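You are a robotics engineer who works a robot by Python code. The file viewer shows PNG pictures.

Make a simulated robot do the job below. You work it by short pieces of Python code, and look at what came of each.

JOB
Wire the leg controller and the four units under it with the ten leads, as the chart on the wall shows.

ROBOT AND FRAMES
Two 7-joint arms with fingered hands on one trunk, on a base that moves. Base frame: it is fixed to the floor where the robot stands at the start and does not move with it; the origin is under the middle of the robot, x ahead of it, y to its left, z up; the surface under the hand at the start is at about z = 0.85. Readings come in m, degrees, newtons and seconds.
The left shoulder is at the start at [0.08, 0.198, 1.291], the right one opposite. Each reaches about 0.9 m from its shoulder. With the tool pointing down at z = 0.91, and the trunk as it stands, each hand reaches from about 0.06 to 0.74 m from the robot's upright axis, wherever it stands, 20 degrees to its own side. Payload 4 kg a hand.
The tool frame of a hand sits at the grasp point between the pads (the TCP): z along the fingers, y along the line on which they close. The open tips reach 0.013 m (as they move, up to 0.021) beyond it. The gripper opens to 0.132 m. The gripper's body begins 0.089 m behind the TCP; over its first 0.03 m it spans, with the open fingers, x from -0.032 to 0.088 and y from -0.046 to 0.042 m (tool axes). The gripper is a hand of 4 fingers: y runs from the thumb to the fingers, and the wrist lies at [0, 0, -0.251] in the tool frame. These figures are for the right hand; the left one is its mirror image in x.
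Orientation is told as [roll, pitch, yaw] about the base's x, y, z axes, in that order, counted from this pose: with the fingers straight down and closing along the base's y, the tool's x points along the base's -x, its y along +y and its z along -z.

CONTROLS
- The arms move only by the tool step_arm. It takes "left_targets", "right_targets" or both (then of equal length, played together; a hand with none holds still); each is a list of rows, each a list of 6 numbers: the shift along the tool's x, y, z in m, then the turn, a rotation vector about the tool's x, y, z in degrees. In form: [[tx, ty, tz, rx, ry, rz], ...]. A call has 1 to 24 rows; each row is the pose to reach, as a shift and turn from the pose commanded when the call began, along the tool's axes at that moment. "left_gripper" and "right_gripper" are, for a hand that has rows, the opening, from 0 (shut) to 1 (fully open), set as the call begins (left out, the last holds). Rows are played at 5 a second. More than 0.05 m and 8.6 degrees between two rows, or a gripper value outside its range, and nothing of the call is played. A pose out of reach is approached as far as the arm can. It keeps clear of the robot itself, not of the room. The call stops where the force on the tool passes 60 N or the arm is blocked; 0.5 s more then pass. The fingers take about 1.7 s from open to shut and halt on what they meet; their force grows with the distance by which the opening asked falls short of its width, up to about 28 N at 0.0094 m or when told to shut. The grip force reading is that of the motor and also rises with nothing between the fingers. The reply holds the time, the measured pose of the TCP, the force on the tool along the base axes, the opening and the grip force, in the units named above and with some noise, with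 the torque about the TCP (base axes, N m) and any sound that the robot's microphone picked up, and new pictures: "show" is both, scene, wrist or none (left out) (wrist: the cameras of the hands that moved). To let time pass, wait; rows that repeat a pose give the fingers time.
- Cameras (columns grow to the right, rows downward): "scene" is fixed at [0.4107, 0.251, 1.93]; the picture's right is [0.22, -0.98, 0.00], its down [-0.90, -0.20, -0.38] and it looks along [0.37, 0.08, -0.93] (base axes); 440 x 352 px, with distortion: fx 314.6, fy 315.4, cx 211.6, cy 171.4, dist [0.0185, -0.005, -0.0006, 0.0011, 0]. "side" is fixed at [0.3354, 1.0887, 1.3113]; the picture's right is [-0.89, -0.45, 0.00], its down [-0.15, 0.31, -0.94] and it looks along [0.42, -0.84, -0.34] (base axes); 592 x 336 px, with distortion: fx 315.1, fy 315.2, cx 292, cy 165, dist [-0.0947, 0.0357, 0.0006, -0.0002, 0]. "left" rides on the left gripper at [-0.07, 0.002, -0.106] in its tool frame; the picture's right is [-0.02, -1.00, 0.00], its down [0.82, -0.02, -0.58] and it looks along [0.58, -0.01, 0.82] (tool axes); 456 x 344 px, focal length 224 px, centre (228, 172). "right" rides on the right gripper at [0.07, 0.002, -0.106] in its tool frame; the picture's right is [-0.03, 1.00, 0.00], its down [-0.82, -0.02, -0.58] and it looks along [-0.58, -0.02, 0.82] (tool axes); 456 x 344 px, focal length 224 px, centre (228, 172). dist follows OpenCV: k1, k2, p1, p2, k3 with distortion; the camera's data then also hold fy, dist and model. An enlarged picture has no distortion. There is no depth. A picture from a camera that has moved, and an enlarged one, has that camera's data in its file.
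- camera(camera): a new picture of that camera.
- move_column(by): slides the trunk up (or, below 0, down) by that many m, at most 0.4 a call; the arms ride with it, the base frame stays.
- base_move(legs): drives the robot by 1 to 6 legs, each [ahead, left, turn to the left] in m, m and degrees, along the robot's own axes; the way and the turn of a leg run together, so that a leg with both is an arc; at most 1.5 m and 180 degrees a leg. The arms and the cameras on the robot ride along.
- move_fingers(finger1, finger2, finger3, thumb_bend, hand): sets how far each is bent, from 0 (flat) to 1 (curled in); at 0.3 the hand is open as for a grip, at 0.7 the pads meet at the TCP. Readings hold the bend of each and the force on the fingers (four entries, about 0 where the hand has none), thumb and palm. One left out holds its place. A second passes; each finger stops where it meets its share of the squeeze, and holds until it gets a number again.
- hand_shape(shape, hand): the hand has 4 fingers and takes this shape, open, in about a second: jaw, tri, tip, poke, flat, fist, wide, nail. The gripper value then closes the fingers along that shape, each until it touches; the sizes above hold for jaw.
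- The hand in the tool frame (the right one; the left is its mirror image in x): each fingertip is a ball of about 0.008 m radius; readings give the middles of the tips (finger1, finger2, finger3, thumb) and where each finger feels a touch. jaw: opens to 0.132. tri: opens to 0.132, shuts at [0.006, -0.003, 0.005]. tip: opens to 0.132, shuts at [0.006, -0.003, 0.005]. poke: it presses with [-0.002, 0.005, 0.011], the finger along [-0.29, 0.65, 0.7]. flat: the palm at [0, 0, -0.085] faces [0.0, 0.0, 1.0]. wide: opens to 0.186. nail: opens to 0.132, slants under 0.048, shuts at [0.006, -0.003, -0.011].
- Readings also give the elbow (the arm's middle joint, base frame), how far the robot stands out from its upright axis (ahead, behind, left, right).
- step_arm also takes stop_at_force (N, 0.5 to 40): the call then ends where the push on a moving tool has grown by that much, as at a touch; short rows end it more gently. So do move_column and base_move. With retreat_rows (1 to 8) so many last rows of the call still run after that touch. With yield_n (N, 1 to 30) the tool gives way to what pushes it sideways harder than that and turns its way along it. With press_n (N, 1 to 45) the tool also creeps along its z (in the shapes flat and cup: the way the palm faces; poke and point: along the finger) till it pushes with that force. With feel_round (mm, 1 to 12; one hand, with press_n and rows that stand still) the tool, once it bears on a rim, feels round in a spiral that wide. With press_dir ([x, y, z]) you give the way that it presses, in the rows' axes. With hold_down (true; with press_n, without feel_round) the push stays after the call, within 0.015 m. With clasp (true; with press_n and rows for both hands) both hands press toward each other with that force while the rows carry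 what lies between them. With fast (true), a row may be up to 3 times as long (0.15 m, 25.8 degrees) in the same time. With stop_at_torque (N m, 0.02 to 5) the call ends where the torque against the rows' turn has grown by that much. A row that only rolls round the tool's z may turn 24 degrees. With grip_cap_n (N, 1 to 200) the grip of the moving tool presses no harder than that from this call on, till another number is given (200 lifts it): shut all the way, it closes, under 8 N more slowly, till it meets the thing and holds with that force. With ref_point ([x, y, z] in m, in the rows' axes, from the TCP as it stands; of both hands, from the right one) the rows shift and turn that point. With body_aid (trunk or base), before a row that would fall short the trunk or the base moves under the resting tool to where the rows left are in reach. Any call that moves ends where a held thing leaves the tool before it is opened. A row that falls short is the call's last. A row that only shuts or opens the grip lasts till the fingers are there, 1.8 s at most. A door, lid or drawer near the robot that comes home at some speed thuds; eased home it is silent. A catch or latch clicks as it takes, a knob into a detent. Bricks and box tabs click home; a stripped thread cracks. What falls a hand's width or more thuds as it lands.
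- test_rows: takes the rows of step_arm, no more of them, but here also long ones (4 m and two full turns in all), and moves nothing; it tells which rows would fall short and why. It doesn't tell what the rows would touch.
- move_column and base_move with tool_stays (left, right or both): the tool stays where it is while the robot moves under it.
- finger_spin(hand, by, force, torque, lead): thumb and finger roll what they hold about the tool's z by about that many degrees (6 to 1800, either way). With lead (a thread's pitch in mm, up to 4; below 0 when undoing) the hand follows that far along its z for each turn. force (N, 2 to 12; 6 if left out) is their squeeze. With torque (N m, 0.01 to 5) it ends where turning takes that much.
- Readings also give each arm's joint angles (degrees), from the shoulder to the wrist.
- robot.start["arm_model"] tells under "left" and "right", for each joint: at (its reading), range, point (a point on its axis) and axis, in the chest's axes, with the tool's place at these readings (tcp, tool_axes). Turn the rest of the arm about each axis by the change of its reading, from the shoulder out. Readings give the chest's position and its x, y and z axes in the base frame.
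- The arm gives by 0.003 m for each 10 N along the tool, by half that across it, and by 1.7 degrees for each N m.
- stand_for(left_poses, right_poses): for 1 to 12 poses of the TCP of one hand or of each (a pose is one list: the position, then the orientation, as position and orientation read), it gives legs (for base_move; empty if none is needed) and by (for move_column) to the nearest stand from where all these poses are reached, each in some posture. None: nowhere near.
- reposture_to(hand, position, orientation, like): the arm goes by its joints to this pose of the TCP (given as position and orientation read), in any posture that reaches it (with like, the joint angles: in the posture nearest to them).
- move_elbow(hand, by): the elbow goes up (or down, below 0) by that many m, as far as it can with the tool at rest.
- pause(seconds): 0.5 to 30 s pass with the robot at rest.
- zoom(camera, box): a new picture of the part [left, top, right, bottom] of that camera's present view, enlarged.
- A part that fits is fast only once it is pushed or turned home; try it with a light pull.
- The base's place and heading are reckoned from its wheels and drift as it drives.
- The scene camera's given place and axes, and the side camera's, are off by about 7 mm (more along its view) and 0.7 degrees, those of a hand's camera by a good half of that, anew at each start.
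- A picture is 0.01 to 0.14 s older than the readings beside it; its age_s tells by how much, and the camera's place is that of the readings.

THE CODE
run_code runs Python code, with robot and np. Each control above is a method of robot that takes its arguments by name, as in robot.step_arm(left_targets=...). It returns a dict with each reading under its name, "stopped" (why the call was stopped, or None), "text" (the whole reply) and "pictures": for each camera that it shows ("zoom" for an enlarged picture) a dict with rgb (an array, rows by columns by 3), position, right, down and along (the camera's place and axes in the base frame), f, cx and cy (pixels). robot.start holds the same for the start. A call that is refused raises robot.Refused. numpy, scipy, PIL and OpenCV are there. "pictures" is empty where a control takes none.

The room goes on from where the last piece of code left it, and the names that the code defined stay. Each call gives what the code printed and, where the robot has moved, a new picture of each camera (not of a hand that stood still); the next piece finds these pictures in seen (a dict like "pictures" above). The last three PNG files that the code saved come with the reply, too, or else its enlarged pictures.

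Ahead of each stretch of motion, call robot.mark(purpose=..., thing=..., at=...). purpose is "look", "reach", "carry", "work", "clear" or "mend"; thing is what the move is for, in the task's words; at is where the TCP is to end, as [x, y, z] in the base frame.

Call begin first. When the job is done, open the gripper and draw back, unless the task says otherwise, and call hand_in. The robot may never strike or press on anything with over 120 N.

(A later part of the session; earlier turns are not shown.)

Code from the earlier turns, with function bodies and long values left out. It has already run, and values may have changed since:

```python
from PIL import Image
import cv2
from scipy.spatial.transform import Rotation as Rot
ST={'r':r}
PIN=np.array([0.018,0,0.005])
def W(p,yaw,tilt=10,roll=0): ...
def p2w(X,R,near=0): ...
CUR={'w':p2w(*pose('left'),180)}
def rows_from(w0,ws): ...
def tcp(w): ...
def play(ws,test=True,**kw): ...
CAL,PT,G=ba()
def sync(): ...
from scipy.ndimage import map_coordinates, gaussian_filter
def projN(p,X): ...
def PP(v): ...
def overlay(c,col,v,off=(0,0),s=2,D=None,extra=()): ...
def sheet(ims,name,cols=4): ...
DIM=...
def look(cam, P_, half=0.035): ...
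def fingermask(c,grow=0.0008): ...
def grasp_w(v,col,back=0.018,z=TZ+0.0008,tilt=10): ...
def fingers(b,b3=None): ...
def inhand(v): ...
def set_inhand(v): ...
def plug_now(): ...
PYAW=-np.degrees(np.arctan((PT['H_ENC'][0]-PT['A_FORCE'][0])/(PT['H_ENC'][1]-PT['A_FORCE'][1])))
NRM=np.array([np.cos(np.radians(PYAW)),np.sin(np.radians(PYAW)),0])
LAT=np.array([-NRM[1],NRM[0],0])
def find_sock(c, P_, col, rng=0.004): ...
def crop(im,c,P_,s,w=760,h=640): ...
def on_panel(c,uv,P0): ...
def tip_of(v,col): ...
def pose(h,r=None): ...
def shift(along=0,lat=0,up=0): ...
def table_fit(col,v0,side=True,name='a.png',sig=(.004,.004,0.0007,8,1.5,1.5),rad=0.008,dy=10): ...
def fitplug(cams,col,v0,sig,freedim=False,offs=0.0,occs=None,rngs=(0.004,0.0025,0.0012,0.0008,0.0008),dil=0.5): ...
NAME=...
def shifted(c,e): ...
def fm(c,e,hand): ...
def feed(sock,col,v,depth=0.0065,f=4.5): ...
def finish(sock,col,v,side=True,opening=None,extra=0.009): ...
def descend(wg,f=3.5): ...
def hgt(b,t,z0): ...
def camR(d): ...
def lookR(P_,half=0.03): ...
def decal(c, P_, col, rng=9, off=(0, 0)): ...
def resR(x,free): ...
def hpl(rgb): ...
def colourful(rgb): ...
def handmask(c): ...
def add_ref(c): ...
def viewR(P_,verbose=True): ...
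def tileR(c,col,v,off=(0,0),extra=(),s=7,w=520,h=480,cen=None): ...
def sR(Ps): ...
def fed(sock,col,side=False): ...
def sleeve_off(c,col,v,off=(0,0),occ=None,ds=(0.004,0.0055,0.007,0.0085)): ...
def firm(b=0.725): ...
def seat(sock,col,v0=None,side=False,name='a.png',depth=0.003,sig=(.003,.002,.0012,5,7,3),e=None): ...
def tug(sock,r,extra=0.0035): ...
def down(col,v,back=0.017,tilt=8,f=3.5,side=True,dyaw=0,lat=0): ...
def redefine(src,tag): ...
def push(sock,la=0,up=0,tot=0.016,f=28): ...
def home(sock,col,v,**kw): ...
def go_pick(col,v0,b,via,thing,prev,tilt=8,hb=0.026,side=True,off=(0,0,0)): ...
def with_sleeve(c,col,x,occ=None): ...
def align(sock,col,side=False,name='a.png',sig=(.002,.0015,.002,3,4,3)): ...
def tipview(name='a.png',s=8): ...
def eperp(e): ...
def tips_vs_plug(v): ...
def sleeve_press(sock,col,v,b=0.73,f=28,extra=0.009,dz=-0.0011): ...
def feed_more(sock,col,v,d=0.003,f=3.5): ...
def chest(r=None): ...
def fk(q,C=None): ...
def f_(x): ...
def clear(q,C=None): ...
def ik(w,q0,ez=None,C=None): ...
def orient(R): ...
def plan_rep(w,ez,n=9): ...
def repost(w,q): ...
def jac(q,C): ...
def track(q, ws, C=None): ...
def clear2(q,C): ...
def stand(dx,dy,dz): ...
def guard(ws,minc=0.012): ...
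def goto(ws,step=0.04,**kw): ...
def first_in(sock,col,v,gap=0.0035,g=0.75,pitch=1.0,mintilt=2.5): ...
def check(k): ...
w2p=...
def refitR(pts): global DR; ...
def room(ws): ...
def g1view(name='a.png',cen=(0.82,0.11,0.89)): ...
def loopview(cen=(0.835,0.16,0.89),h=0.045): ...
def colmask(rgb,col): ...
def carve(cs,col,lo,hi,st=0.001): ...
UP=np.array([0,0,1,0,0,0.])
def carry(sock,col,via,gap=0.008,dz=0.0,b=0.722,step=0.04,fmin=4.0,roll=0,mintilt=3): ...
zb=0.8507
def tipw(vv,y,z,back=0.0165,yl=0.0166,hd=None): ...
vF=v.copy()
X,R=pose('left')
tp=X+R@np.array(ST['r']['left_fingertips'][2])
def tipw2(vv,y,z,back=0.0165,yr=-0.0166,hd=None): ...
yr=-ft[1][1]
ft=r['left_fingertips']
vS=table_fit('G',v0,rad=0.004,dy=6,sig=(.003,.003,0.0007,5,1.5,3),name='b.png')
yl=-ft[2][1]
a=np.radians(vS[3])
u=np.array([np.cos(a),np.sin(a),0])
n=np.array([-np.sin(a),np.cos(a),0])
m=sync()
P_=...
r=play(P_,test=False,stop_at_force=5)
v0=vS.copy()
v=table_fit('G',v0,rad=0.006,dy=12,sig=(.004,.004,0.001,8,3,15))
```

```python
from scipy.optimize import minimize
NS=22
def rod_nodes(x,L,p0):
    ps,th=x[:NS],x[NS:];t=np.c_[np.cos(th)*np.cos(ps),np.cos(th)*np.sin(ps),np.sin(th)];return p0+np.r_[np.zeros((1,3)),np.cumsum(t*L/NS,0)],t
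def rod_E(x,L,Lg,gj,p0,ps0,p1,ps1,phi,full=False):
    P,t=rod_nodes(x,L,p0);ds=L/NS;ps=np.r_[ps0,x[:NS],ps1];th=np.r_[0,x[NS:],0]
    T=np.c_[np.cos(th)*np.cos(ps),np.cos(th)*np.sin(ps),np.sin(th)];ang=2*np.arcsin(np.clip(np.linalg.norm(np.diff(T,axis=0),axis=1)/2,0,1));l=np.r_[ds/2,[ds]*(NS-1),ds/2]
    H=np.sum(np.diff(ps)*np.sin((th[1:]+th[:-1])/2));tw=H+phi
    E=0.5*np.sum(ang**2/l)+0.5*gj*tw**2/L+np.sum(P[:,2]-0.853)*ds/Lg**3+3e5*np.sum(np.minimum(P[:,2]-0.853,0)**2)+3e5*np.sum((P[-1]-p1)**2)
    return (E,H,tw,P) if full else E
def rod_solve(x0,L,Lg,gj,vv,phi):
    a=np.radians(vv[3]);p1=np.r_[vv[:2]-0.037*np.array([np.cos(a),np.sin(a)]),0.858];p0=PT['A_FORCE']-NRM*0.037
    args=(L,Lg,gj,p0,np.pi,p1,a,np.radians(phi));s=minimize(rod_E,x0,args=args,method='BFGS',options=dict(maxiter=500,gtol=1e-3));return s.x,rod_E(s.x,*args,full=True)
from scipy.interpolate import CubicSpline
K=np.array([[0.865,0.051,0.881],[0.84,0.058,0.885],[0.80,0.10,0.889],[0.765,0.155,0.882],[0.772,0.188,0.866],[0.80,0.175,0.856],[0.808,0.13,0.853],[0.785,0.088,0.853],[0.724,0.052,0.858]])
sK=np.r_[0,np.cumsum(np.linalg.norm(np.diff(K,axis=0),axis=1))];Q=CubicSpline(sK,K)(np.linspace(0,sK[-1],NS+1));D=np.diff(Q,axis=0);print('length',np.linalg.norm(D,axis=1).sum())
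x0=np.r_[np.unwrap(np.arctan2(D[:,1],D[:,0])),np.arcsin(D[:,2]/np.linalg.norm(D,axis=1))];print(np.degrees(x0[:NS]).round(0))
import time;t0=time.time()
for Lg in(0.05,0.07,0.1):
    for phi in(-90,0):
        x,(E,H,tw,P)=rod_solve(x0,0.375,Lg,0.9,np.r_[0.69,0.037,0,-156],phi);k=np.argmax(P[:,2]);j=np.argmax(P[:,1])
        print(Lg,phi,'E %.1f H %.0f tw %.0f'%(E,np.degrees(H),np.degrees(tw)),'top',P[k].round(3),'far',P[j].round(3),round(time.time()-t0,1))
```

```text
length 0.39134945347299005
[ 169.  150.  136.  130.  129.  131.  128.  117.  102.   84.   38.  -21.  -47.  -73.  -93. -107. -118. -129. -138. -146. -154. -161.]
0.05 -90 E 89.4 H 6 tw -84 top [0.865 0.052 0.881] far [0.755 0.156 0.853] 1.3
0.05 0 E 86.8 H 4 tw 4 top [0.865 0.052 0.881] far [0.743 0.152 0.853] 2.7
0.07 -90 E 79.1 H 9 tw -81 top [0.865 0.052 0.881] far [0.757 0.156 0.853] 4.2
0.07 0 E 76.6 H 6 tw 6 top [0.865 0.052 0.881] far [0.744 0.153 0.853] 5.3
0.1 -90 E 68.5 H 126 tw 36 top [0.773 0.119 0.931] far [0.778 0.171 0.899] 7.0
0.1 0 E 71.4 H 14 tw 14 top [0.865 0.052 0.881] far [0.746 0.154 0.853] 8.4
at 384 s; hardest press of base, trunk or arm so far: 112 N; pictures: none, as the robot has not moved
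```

```python
def tipR(vv,y,z,roll=0,back=0.017,tilt=5,hd=None):
    # hand pose that puts the right fingertip's middle at (y,z) in the plug's cross-section
    a=np.radians(vv[3]);u=np.array([np.cos(a),np.sin(a),0]);n=np.array([-np.sin(a),np.cos(a),0])
    p=vv[:3]-u*back+n*y*1e-3;p[2]=zb+z*1e-3;w=W(p,max(vv[3],-158) if hd is None else hd,tilt,roll);X,R=w2p(w)
    w[:3]+=p-(X+R@np.array(ST['r']['left_fingertips'][1]));return w
m=sync();robot.mark(purpose='mend',thing='roll the green plug flat between the fingertips',at=tcp(m+UP*0.008))
r=play([m+UP*0.008],test=False);r=fingers(0.668,0.662);print(r['left_fingertips'])
v0=vS.copy();v0[:3]-=n*0.001
vS=table_fit('G',v0,rad=0.005,dy=6,sig=(.003,.003,0.0007,5,1.5,3));print(inhand(vS))
room([tipR(vS,-7,32),tipR(vS,-7,25)]);room([tipR(vS,-19,21,-10),tipR(vS,-24,17,-12)])
```

```text
[[-0.0182, 0.0126, -0.0106], [0.0177, 0.0153, 0.006], [0.0176, -0.0145, 0.0054], [-0.0181, -0.012, -0.0109]]
plug [   0.6896    0.0288    0.8586 -153.7475    0.1174   88.7327] edges [8, 76] res 0.06 offs [-0.   0.8]
(array([ 0.0143,  0.026 , -0.0278]), np.float64(0.31704160461552533))
room mm {'rod': 22, 'panel': 79, 'right': 104}
room mm {'rod': 27, 'panel': 75, 'right': 69}
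at 385 s; hardest press of base, trunk or arm so far: 112 N; pictures: scene, left, side, a.png
```

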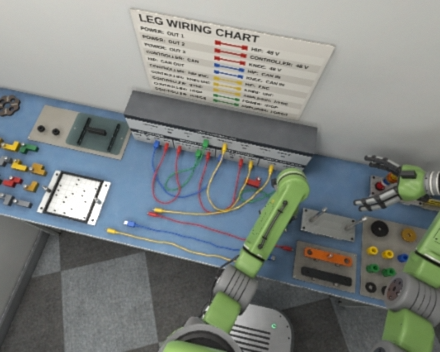

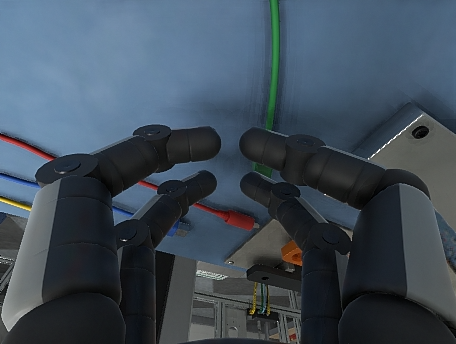

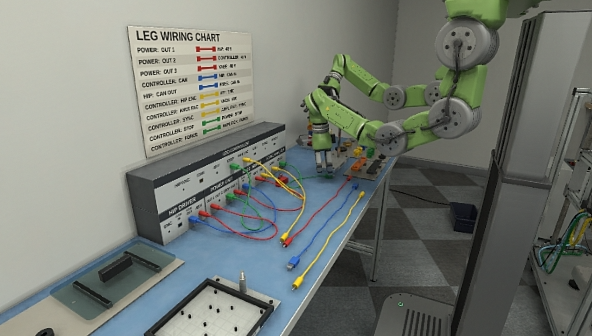

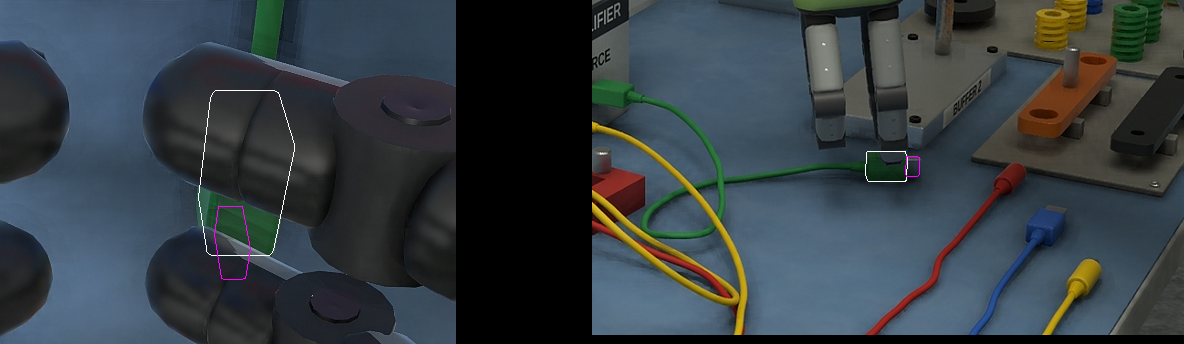

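```python
m=sync();w1=tipR(vS,-4,29.5)
r=play([m+(w1-m)*0.5+UP*0.001,w1],test=False);print(r['left_contact_force'],CUR['m'],w1)
vS=table_fit('G',vS,rad=0,sig=(.003,.003,0.0007,5,1.5,3))
def tipsyz(vv):
    a=np.radians(vv[3]);u=np.array([np.cos(a),np.sin(a),0]);n=np.array([-np.sin(a),np.cos(a),0]);X,R=pose('left')
    for k,nm in((1,'right'),(2,'left')):
        t=X+R@np.array(ST['r']['left_fingertips'][k])-vv[:3];print(nm,'tip back %.1f y %.1f z %.1f'%(-t@u*1e3,t@n*1e3,(t[2]+vv[2]-zb)*1e3))
tipsyz(vS)
```

```text
[-0.7, 0.4, -1.0] [   0.7096    0.027     0.8808 -154.2194    5.1064   -0.121 ] [   0.7097    0.0261    0.8812 -153.7475    5.        0.    ]
plug [   0.6895    0.0299    0.8587 -154.522     0.1367   88.9715] edges [41, 100] res 0.13 offs [0.2 0.1]
right tip back 17.1 y -4.1 z 29.1
left tip back 17.4 y 25.7 z 29.6
at 386 s; hardest press of base, trunk or arm so far: 112 N; pictures: scene, left, side, a.png
```

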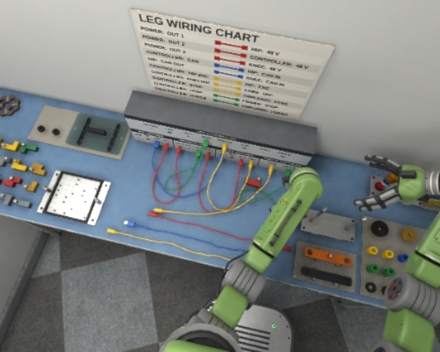

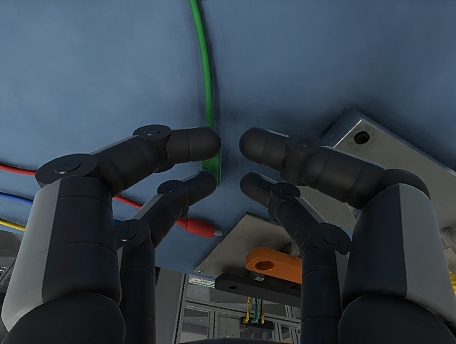

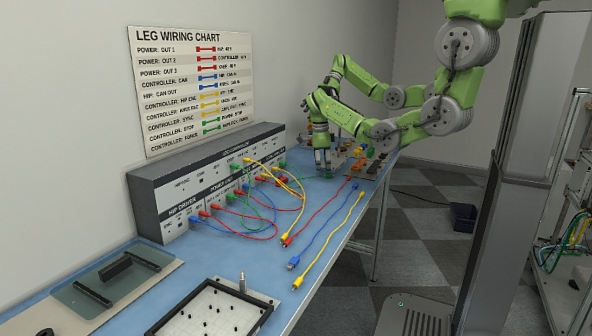

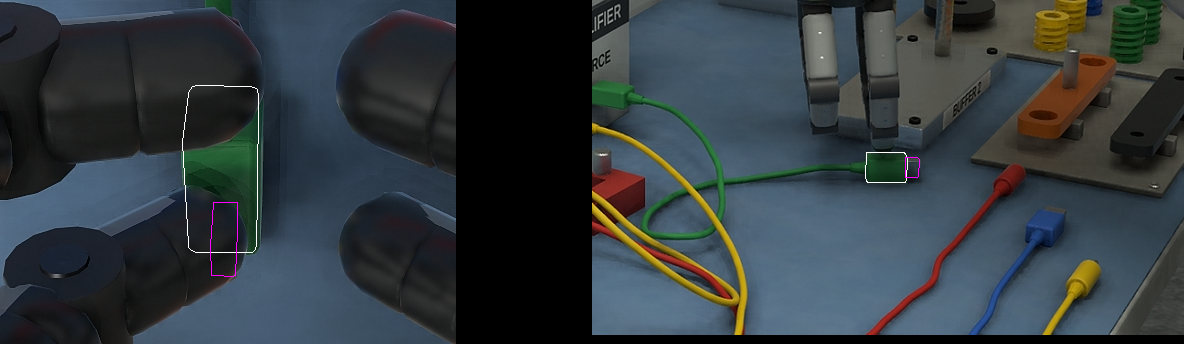

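```python
def arc(th,s0=0.7,intf=1.6,ro=0):
    t=np.radians(th);s=s0+8*np.radians(th-ro*0.7);h=16.6+max(8,9.5*np.cos(t))-intf
    return -6-(h*np.sin(t)-s*np.cos(t)),h*np.cos(t)+s*np.sin(t)
m=sync();P_=[tipR(vS,-5.3,26.3)]+[tipR(vS,*arc(th,ro=ro),ro) for th,ro in((0,0),(12,-1),(25,-3),(37,-6),(48,-9),(58,-12))]
print([np.round(arc(th,ro=ro),1) for th,ro in((0,0),(25,-3),(58,-12))]);room(P_)
r=play(P_,test=False,stop_at_force=12);print(r['left_contact_force'],r['left_finger forces'],r.get('left_touch'),r['left_fingertips'][1:3],CUR['m'],P_[-1]);tipsyz(vS)
a=np.radians(vS[3]);u=np.array([np.cos(a),np.sin(a),0]);n=np.array([-np.sin(a),np.cos(a),0])
t=np.radians(58);v0=vS.copy();v0[:3]+=n*1e-3*(-6-(8.3*np.sin(t)-6*np.cos(t)));v0[2]=zb+1e-3*(8.3*np.cos(t)+6*np.sin(t));v0[5]=-32
v=table_fit('G',v0,rad=0,sig=(.003,.003,0.0015,6,3,20));print((v[:3]-vS[:3])@n)
```

```text
[array([-5.3, 24.5]), array([-11.9,  23.3]), array([-20.2,  20.6])]
room mm {'rod': 21, 'panel': 73, 'right': 67}
[-0.8, 0.6, 0.8] [0.1, 0.0, 0.3, 0.1, 0.0, 0.0] None [[0.0177, 0.0156, 0.0043], [0.0176, -0.0145, 0.0054]] [   0.7024    0.0419    0.867  -153.9921    4.7085  -11.6099] [   0.7024    0.0416    0.8692 -154.522     5.      -12.    ]
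right tip back 17.1 y -20.5 z 20.1
left tip back 17.4 y 8.8 z 13.0
plug [   0.6855    0.0393    0.8611 -157.0069    1.1236  -40.7966] edges [9, 69] res 0.15 offs [-0.2 -0.9]
-0.010279127853057927
at 388 s; hardest press of base, trunk or arm so far: 112 N; pictures: scene, left, side, a.png
```

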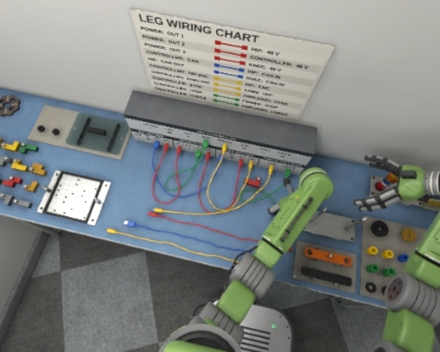

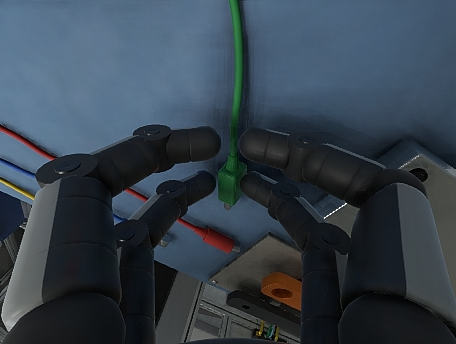

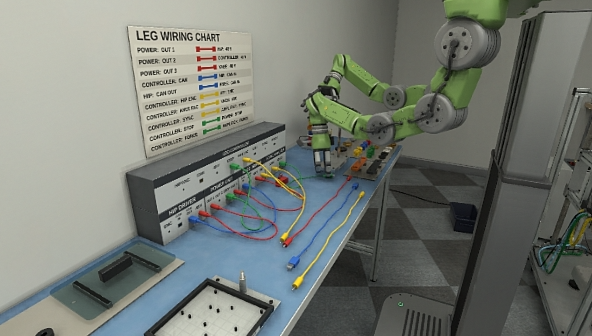

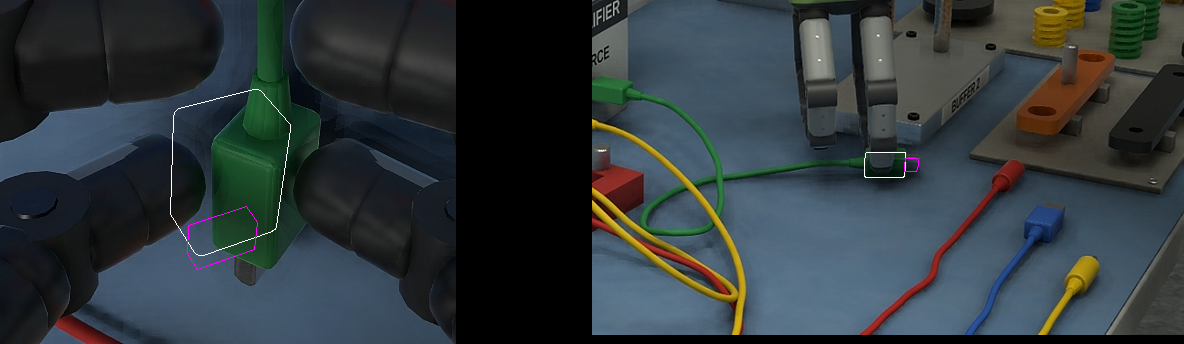

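```python
from scipy.spatial.transform import Slerp
def wpath(ws,step=0.035,ang=8.0):
    # rows through poses, by position and shortest turn (no Euler angles in between)
    Ps=np.array([w[:3] for w in ws]);Rs=Rot.from_matrix([w2p(w)[1] for w in ws])
    for _ in range(3 if len(ws)>2 else 0):
        t=np.arange(len(Ps));tt=np.r_[0,np.ravel([(i-0.25,i+0.25) for i in t[1:-1]]),t[-1]];Ps=np.array([np.interp(tt,t,Ps[:,k]) for k in range(3)]).T;Rs=Slerp(t,Rs)(tt)
    t=np.arange(len(Ps));tt=np.linspace(0,t[-1],40*len(t));Q=np.array([np.interp(tt,t,Ps[:,k]) for k in range(3)]).T;Rq=Slerp(t,Rs)(tt)
    ds=np.maximum(np.linalg.norm(np.diff(Q,axis=0),axis=1)/step,np.degrees((Rq[:-1].inv()*Rq[1:]).magnitude())/ang);s=np.r_[0,np.cumsum(ds)];k=max(1,int(np.ceil(s[-1]-1e-6)))
    ti=np.clip(np.interp(np.linspace(0,s[-1],k+1)[1:],s,tt),0,t[-1]);out=[];near=ws[0][3]
    for a,R in zip(ti,Slerp(t,Rs)(ti).as_matrix()):
        p=np.array([np.interp(a,t,Ps[:,k]) for k in range(3)]);out.append(p2w(p-R@PIN,R,near));near=out[-1][3]
    return out
import warnings;warnings.filterwarnings('ignore')
m=sync()
for tl in(12,18):
    wt=W(PT['C_FORCE']-NRM*0.035,PYAW,tl,-89.9)
    P_=wpath([m,W([0.72,0.05,0.91],-130,tl,0),W([0.77,0.06,0.95],-60,tl,-10),W([0.81,0.08,0.975],-15,tl,-50),wt])
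    o=track(ST['r']['left_joint angles'],P_);print(len(P_),[round(a[2]*1e3) for a in o[::3]],o[-1][0].round(0),o[-1][2],max(a[1] for a in o))
    J,_,_=fk(o[-1][0],chest());print([j[0].round(3) for j in J]);room(P_);room([wt+shift(0.02)])
    print(robot.test_rows(left_targets=rows_from(m,P_[1::2]+[wt]))['text'])
```

```text
25 [115, 104, 99, 96, 100, 106, 114, 135, 180] [  12.   27.   32.    8.  126. -111.  -77.] 0.180202570436198 0.014100184087428858
[array([0.309, 0.23 , 1.431]), array([0.309, 0.23 , 1.331]), array([0.382, 0.247, 1.181]), array([0.541, 0.281, 1.124]), array([0.615, 0.298, 1.053]), array([0.801, 0.339, 0.972]), array([0.814, 0.27 , 0.972])]
room mm {'rod': 36, 'panel': 27, 'right': 97}
room mm {'rod': 175, 'panel': 7, 'right': 226}
every row is in reach
left fingertips at the last pose, as now bent (base frame): [[0.833, 0.1, 0.984], [0.871, 0.092, 0.987], [0.871, 0.092, 0.957], [0.832, 0.1, 0.96]]
25 [117, 109, 99, 91, 87, 88, 92, 109, 145] [  12.   14.   42.   16.  124. -103.  -76.] 0.1453081281645641 0.008893041618551756
[array([0.309, 0.23 , 1.431]), array([0.309, 0.23 , 1.331]), array([0.348, 0.239, 1.168]), array([0.504, 0.272, 1.103]), array([0.583, 0.289, 1.038]), array([0.775, 0.331, 0.972]), array([0.796, 0.264, 0.972])]
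room mm {'rod': 36, 'panel': 30, 'right': 99}
room mm {'rod': 171, 'panel': 10, 'right': 222}
every row is in reach
left fingertips at the last pose, as now bent (base frame): [[0.832, 0.096, 0.984], [0.871, 0.092, 0.987], [0.871, 0.092, 0.957], [0.832, 0.096, 0.96]]
at 388 s; hardest press of base, trunk or arm so far: 112 N; pictures: scene, side
```

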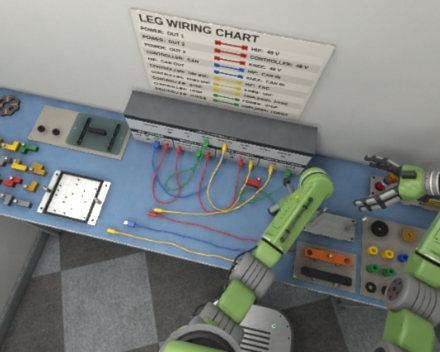

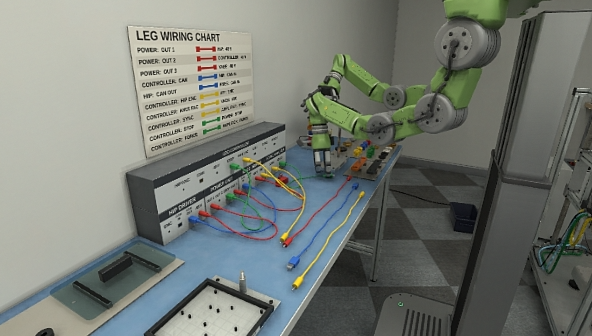

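```python
m=sync();v0=vS.copy();v0[:3]-=n*0.0025
wg=grasp_w(v0,'G',back=0.018,z=0.864,tilt=20)
robot.mark(purpose='reach',thing='free plug of the green lead',at=tcp(wg-UP*0.003))
r=fingers(0.635);m=sync();P_=wpath([m,wg],ang=6);room(P_)
r=play(P_,test=False,stop_at_force=4);print(r['left_contact_force'],r['left_finger forces'],r['left_fingertips'],CUR['m'],wg)
vS=table_fit('G',v0,rad=0.004,dy=6,sig=(.003,.003,0.0007,5,1.5,3));print(inhand(vS));tipsyz(vS)
```

```text
room mm {'rod': 30, 'panel': 58, 'right': 86}
[-1.4, 0.3, 0.2] [0.1, 0.0, 0.0, 0.0, 0.1, 0.1] [[-0.0182, 0.0126, -0.0106], [0.0177, 0.0203, 0.0052], [0.018, -0.02, 0.0049], [-0.0181, -0.012, -0.0109]] [   0.7069    0.041     0.8651 -154.7959   20.0062   -0.1083] [   0.7046    0.0399    0.864  -154.522    20.        0.    ]
plug [   0.6894    0.0307    0.8581 -155.4585   -1.0676   87.8434] edges [100, 52] res 0.24 offs [ 0.6 -0.9]
(array([ 0.0202,  0.0018, -0.0069]), np.float64(-0.6625899560694961))
right tip back 20.1 y -22.4 z 14.1
left tip back 20.4 y 17.9 z 14.4
at 390 s; hardest press of base, trunk or arm so far: 112 N; pictures: scene, left, side, a.png
```

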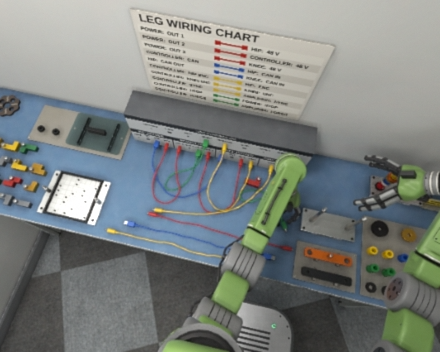

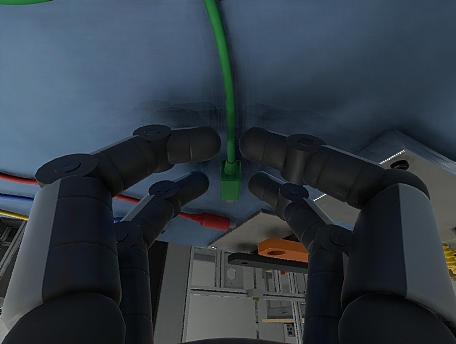

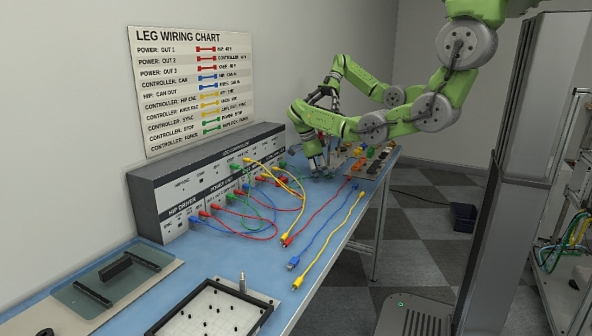

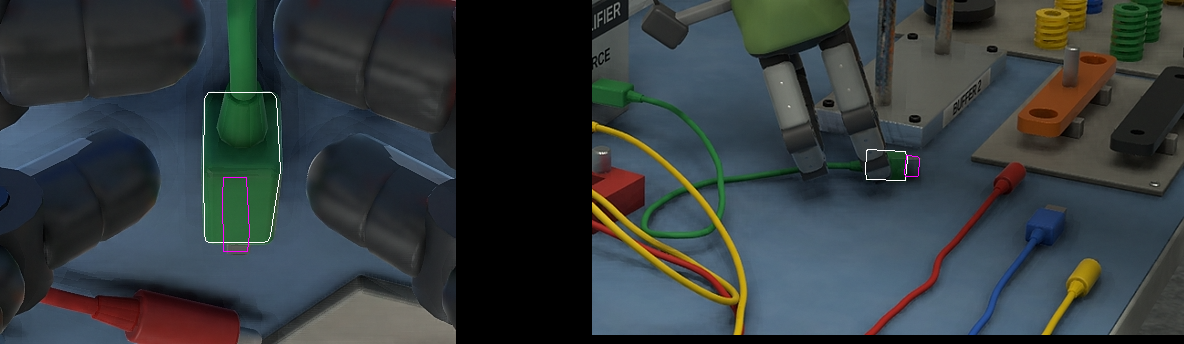

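```python
m=sync();wg=grasp_w(vS,'G',back=0.0175,z=0.861,tilt=20)
r=play([m+(wg-m)*0.6,wg],test=False,stop_at_force=2.5);print(r['left_contact_force'],r['left_finger forces'],r.get('left_touch'),CUR['m'],wg)
r=fingers(0.745);print('pinch',r['left_finger forces'],r['left_fingertips'][1:3],r['left_contact_force'],r.get('left_touch'))
v=table_fit('G',vS,rad=0,sig=(.002,.002,0.001,5,3,3),name='b.png');print(inhand(v));set_inhand(v);tipsyz(v)
```

```text
[-0.2, 1.1, -0.3] [0.1, 0.1, 0.1, 0.0, 0.0, 0.1] None [   0.705     0.0378    0.8604 -155.1919   19.9726   -0.2238] [   0.7053    0.038     0.861  -155.4585   20.        0.    ]
pinch [0.1, 7.1, 7.1, 0.1, 0.1, 0.0] [[0.0175, 0.0112, 0.0031], [0.0189, -0.0125, 0.0048]] [0.0, 0.5, 0.6] [None, [0.0183, 0.0067, 0.0035], [0.0188, -0.0073, 0.0045], None]
plug [   0.69      0.0295    0.8578 -154.1669   -1.9502   89.5075] edges [60, 53] res 0.18 offs [ 0.6 -1.1]
(array([ 0.0173,  0.0015, -0.0029]), np.float64(1.0208502264123638))
right tip back 18.6 y -12.3 z 11.6
left tip back 16.3 y 11.3 z 10.4
at 392 s; hardest press of base, trunk or arm so far: 112 N; pictures: scene, left, side, b.png
```

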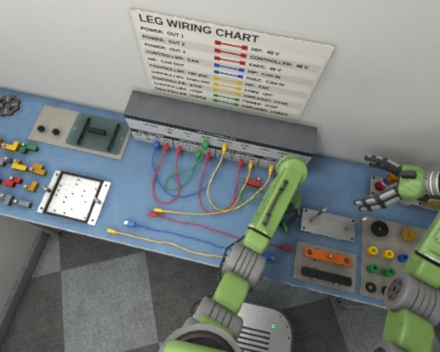

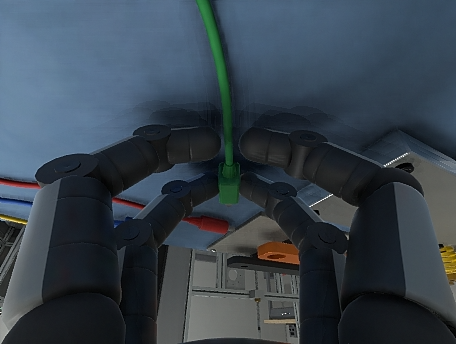

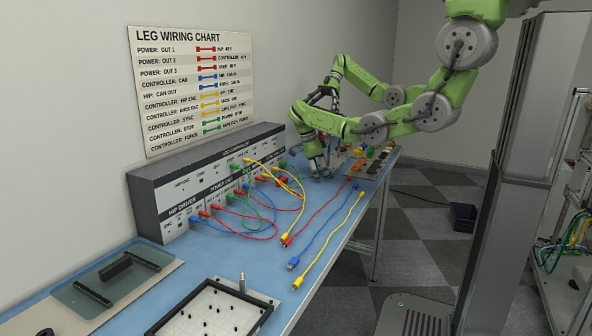

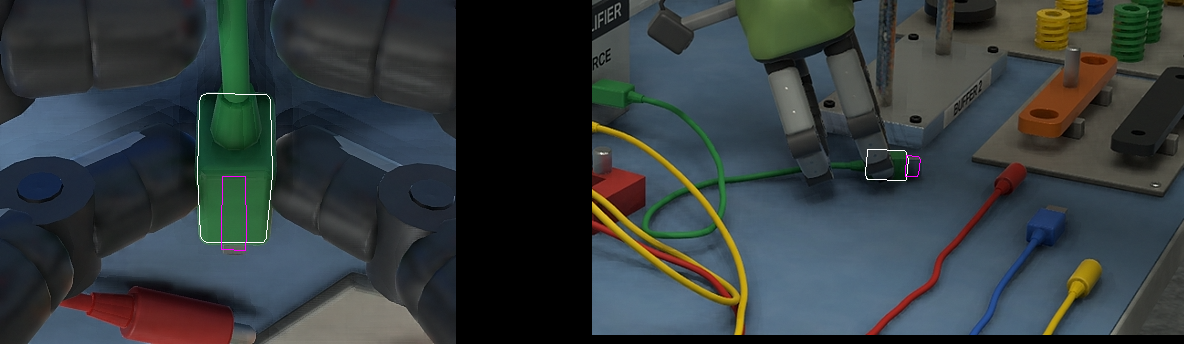

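```python
sock='C_FORCE';m=sync();w1=W([0.822,0.088,0.972],PYAW,20,-89.9)
P_=wpath([m,W([0.712,0.043,0.885],-145,20,0),W([0.75,0.045,0.905],-75,20,-3),W([0.785,0.07,0.94],-20,20,-45),w1],ang=8.2);room(P_);guard(P_);print(len(P_))
robot.mark(purpose='carry',thing='green lead plug to '+NAME[sock],at=tcp(W(PT[sock]-NRM*0.034,PYAW,20,-89.9)))
print(robot.test_rows(left_targets=rows_from(m,P_[1::2]+[w1]))['text'])
r=play(P_,test=False);print(r['left_contact_force'],r['left_finger forces'],r['left_fingertips'][1:3],r['left_joint angles'],CUR['m'][:3])
vp=plug_now();print(vp)
cs=[look('left',vp[:3],0.035),viewR(vp[:3]+NRM*0.02),look('scene',vp[:3],0.035)]
x,ne,me=fitplug(cs,'G',vp,(.003,.003,0.002,12,4,4),False,[0.01,2,1.0],occs=[fingermask(cs[0]),fingermask(cs[1],0.002),fingermask(cs[2],0.002)],rngs=(0.004,0.0025,0.0012,0.0008));print(x.round(4),ne,me)
sheet([overlay(c,'G',x[:6],x[9+2*i:11+2*i],1) for i,c in enumerate(cs)],'a.png',3)
cs=g1view('b.png',(0.80,0.2,0.95))
```

```text
room mm {'rod': 45, 'panel': 61, 'right': 152}
column room min 75 mm at row 17/24, end q [  12.   -5.   52.   30.  123. -101.  -72.] max err 0.0
24
every row is in reach
left fingertips at the last pose, as now bent (base frame): [[0.784, 0.092, 0.984], [0.822, 0.09, 0.983], [0.822, 0.089, 0.959], [0.784, 0.092, 0.96]]
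[-0.1, 0.0, 0.1] [0.0, 6.9, 7.0, 0.0, 0.0, 0.0] [[0.0175, 0.0112, 0.0031], [0.018, -0.0136, 0.0051]] [12.5, -5.1, 52.8, 29.3, 123.1, -101.7, -71.5] [0.8228 0.0891 0.9732]
[ 0.84    0.0859  0.9717 -3.2061 -1.078  -0.5807]
right view: shift px [0.5 0.3] n 2986 corr 0.97
[ 0.8396  0.0862  0.9721 -1.7099 -0.3773 -0.6149  0.5821  0.1135 -0.2632 -0.      0.      1.2717 -0.0623 -0.0483 -0.0322] [65, 48, 57] 0.22974187091167994
Traceback (most recent call last):
  File "code242", line 10, in <module>
    cs=g1view('b.png',(0.80,0.2,0.95))
  File "code204", line 10, in g1view
    cen=np.array(cen);cs=[look('side',cen,0.075),look('scene',cen,0.11),look('left',cen,0.09),lookR(cen,0.08)]
                                                                        ~~~~^^^^^^^^^^^^^^^^^
  File "code34", line 14, in look
    p=zoom(cam,[u-hw,v-hh,u+hw,v+hh])
  File "code3", line 3, in zoom
    r=robot.zoom(camera=cam,box=list(box)); p=r['pictures']['zoom']
Refused: -502.2331862515023 is not a number from 0 to 456
at 398 s; hardest press of base, trunk or arm so far: 112 N; pictures: scene, left, side, a.png
```

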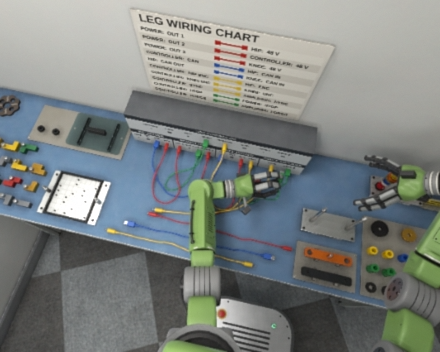

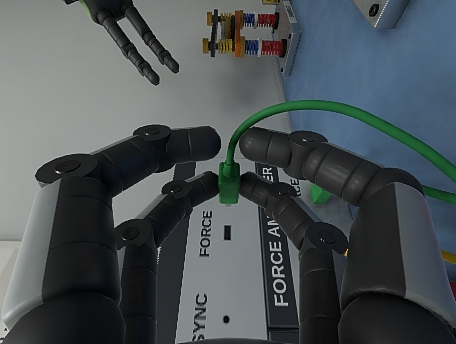

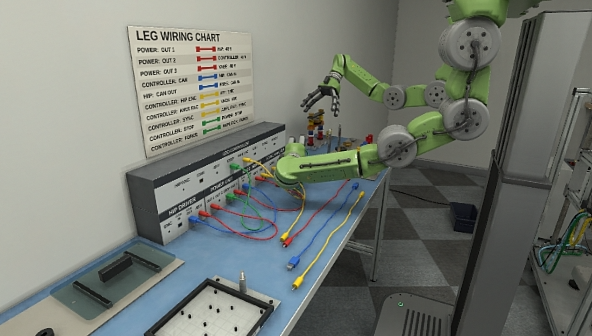

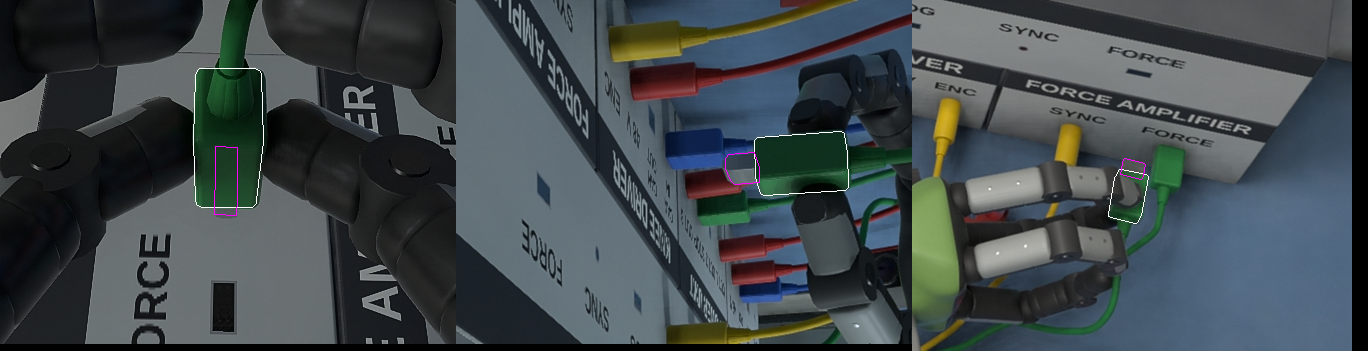

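```python
set_inhand(x[:6]);Ps=PT[sock]
def rect(c,Ps,ly,lz,st=0.0001):
    A,B=np.meshgrid(np.arange(*ly,st),np.arange(*lz,st));G=Ps+A[...,None]*LAT+B[...,None]*np.array([0,0,1.]);uv=projN(c,G.reshape(-1,3))
    return map_coordinates(c['rgb'].astype(np.float32).mean(2),[uv[:,1],uv[:,0]],order=1,mode='nearest').reshape(A.shape)
c=look('left',Ps+[0,0,0.008],0.035);f=find_sock(c,Ps,'G');e0=on_panel(c,f[0],Ps)-Ps;print('left e',(e0*1e3).round(1),round(f[1],2))
TPL=rect(shifted(c,e0),Ps,(-0.002,0.021),(0.0095,0.021))
c=look('scene',Ps,0.03);f=find_sock(c,Ps,'G');eS=on_panel(c,f[0],Ps)-Ps;uvS=f[0]-projN(c,Ps[None])[0];print('scene px',uvS,round(f[1],2));fS=c['f']
def align90(v=None,name='a.png',sig=(.002,.002,.002,5,3,3),inh=True):
    c0=look('left',Ps+[-0.01,0,0.006],0.028);I=rect(c0,Ps,(-0.006,0.025),(0.0055,0.025));M=cv2.matchTemplate(I,TPL,cv2.TM_CCOEFF_NORMED);j,i=np.unravel_index(M.argmax(),M.shape);e=LAT*(i-40)*1e-4+np.array([0,0,(j-40)*1e-4])
    if v is None: v=plug_now();v[:3]-=e
    c1=viewR(Ps,False);c2=look('scene',Ps-NRM*0.015,0.03);c2['cx']+=uvS[0]*c2['f']/fS;c2['cy']+=uvS[1]*c2['f']/fS
    cs=[shifted(c0,e),c1,c2];occ=[fingermask(c0),fingermask(shifted(c1,-e),0.0015),fingermask(shifted(c2,-e),0.002)]
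    x,ne,me=fitplug(cs,'G',v,np.array(sig),False,[1.0,0.05,0.15],occs=occ,rngs=(0.003,0.002,0.0012,0.001,0.001))
    if inh: set_inhand(x[:6]+np.r_[e,0,0,0])
    d=tip_of(x[:6],'G')-Ps;CUR['e']=e
    print('e',(e*1e3).round(1),round(M.max(),2),'angles',x[3:6].round(1),'moved',((x[:3]-v[:3])*1e3).round(1),ne,round(me,2),'offs',x[9:].round(1))
    print('TIP from socket mm: along %.1f lateral %.1f up %.1f'%(d@NRM*1e3,d@LAT*1e3,d[2]*1e3))
    sheet([crop(overlay(cs[0],'G',x[:6],x[9:11],s=2,extra=[(Ps,'yellow')]),cs[0],v[:3],2,520,480),tileR(c1,'G',x[:6],x[11:13],[(Ps,'yellow')],s=sR(Ps),w=560,cen=v[:3]-NRM*0.006),crop(overlay(c2,'G',x[:6],x[13:15],s=3,extra=[(Ps,'yellow')]),c2,v[:3],3,480,480)],name,3)
    return x[:6]
def to90(v,gap,k=2,f=4,rot=True,g=1.0,**kw):
    # move so that the plug stands square, its tip 'gap' before the socket
    X,R=pose('left');m=sync();Xp,Rp=PP(v);vp=np.r_[Ps-NRM*(gap+DIM['G']['nl']),PYAW,0.5,0];Xq,Rq=PP(vp)
    dR=Rq@Rp.T if rot else np.eye(3);tip=tip_of(v,'G');tq=Ps-NRM*gap
    w=p2w(tq+dR@(X-tip),dR@R,m[3]);P_=wpath([m,w],step=np.linalg.norm(w[:3]-m[:3])/k+1e-5)
    r=play(P_,test=False,stop_at_force=f,**kw);print('asked',((w-m)[:3]*1e3).round(1),'moved',((CUR['m']-m)[:3]*1e3).round(1),r['left_contact_force'],r['left_finger forces'][1:3],r['left_joint angles']);return r
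v=plug_now();v[:3]-=e0
r=to90(v,0.008,k=3,f=6)
v=align90()
```

```text
left e [-0.  -0.  -0.2] 1.13
scene px [-0.0175 -0.0205] 1.14
asked [47.   4.1 -1.2] moved [45.7  3.8 -1.3] [0.1, 0.0, -0.2] [6.9, 7.0] [11.7, 8.6, 42.9, 23.2, 122.6, -99.2, -75.8]
e [-0.  -0.7 -0.1] 0.98 angles [-1.8  0.5  0.3] moved [-0.1 -0.2 -0.1] [64, 54, 57] 0.23 offs [-0.   0.3  0.  -0.   0.   0. ]
TIP from socket mm: along -9.4 lateral 0.1 up -0.2
at 400 s; hardest press of base, trunk or arm so far: 112 N; pictures: scene, left, side, a.png
```

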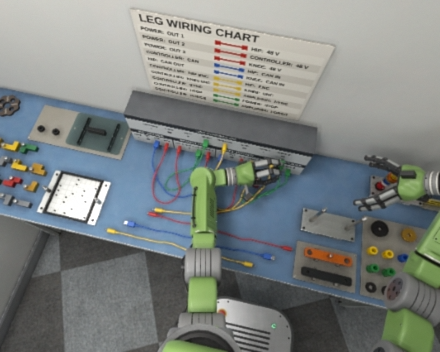

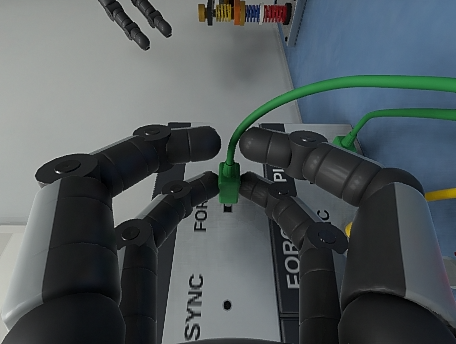

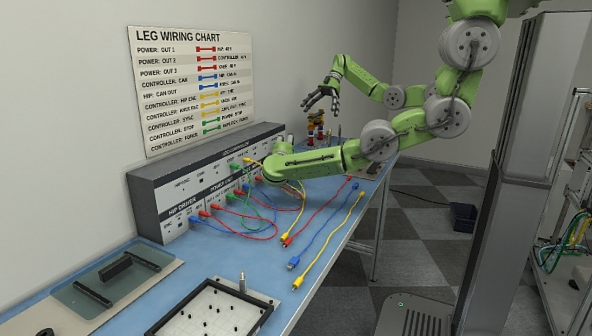

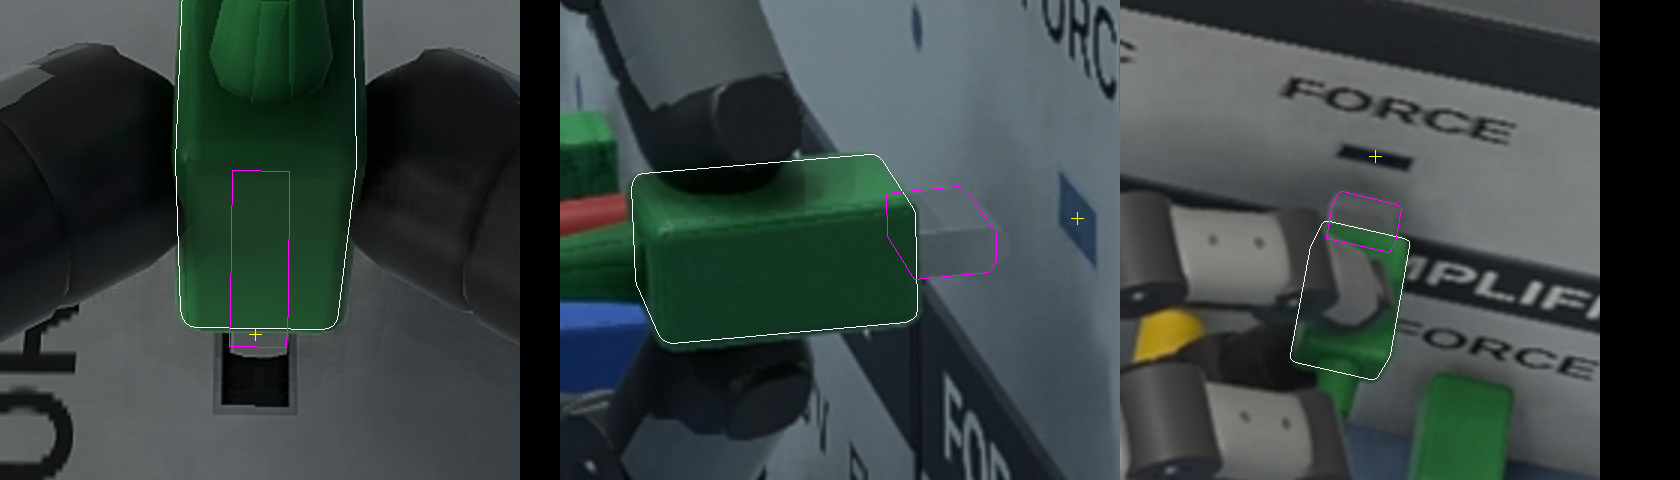

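```python
robot.mark(purpose='work',thing='plug into '+NAME[sock],at=tcp(sync()+shift(0.016)))
r=to90(v,0.003,k=2,f=4,rot=False)
v=align90()
cs=[look('side',np.array([0.84,0.33,0.96]),0.06),look('scene',np.array([0.84,0.3,0.96]),0.08)];sheet([Image.fromarray(c['rgb']) for c in cs],'b.png')
```

```text
asked [ 6.4 -0.2  0.2] moved [ 7.9  0.9 -0.5] [-0.5, 0.6, -0.6] [6.9, 7.0] [11.6, 11.0, 41.0, 22.1, 122.6, -99.0, -76.5]
e [0.  0.3 0.1] 0.8 angles [-2.2  0.3  0.4] moved [-1.2  0.5 -0.1] [64, 55, 55] 0.29 offs [-0.6  0.7  0.  -0.   0.   0.1]
TIP from socket mm: along -2.7 lateral 0.5 up -1.0
at 401 s; hardest press of base, trunk or arm so far: 112 N; pictures: scene, left, side, a.png, b.png
```

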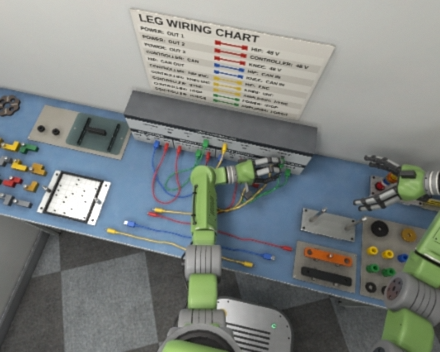

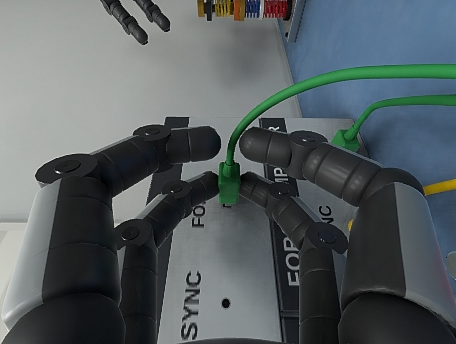

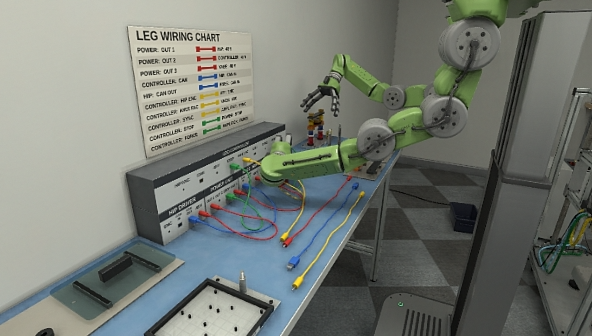

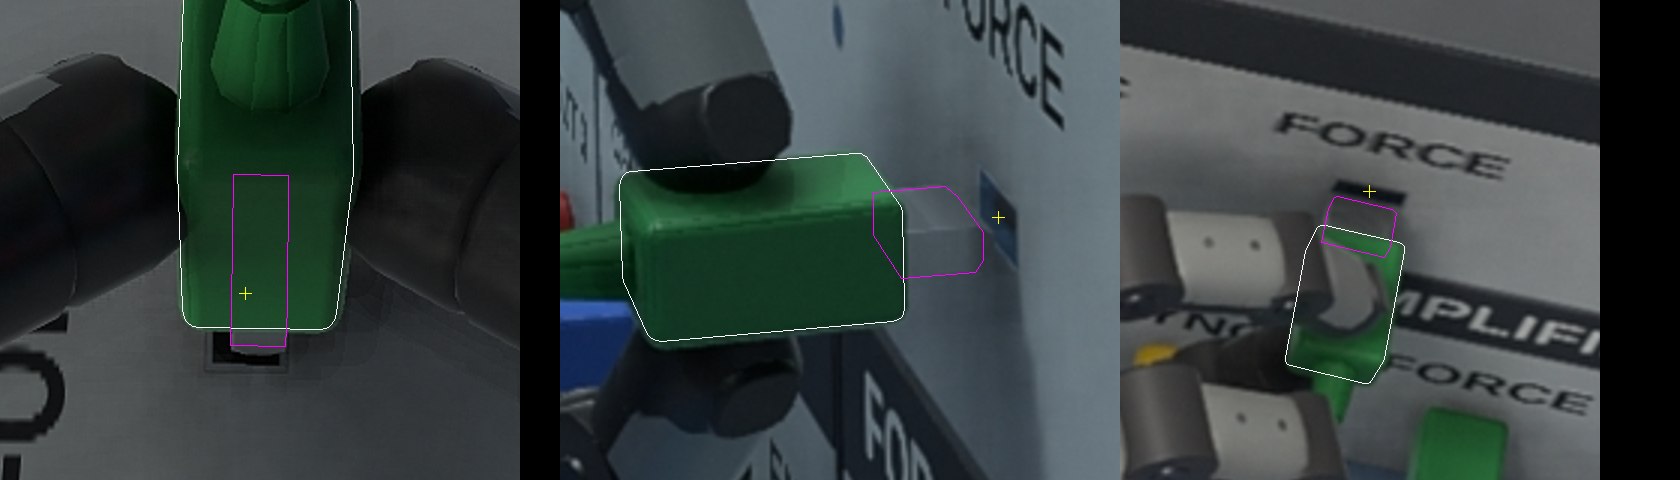

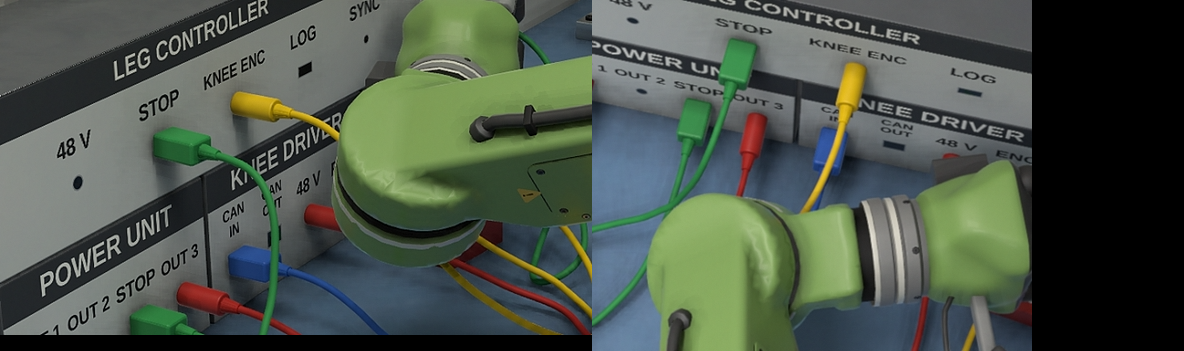

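```python
r=feed(sock,'G',v,0.0065,6);print([l for l in r['text'].split('\n') if 'heard' in l])
v=align90()
print('front',((v[:3]-Ps)*1e3).round(1))
```

```text
STOPPED stopped in row 3 (left hand): the force on the tool changed by as much as was asked; the commanded pose now lies on the row's line, as far along as the tool got
feed [-1.8, 0.8, -0.1] [7.0, 8.0] moved [ 3.7 -0.5  1.5] asked [ 9.2 -0.7  1. ]
[]
e [0.  0.7 0.3] 0.76 angles [-1.4 -0.1  0.1] moved [ 1.4 -0.5 -0.1] [64, 52, 52] 0.22 offs [ 0.4 -0.5  0.   0.  -0.  -0. ]
TIP from socket mm: along 2.4 lateral -0.6 up 0.1
front [-5.9 -0.4  0.1]
at 402 s; hardest press of base, trunk or arm so far: 112 N; pictures: scene, left, side, a.png
```

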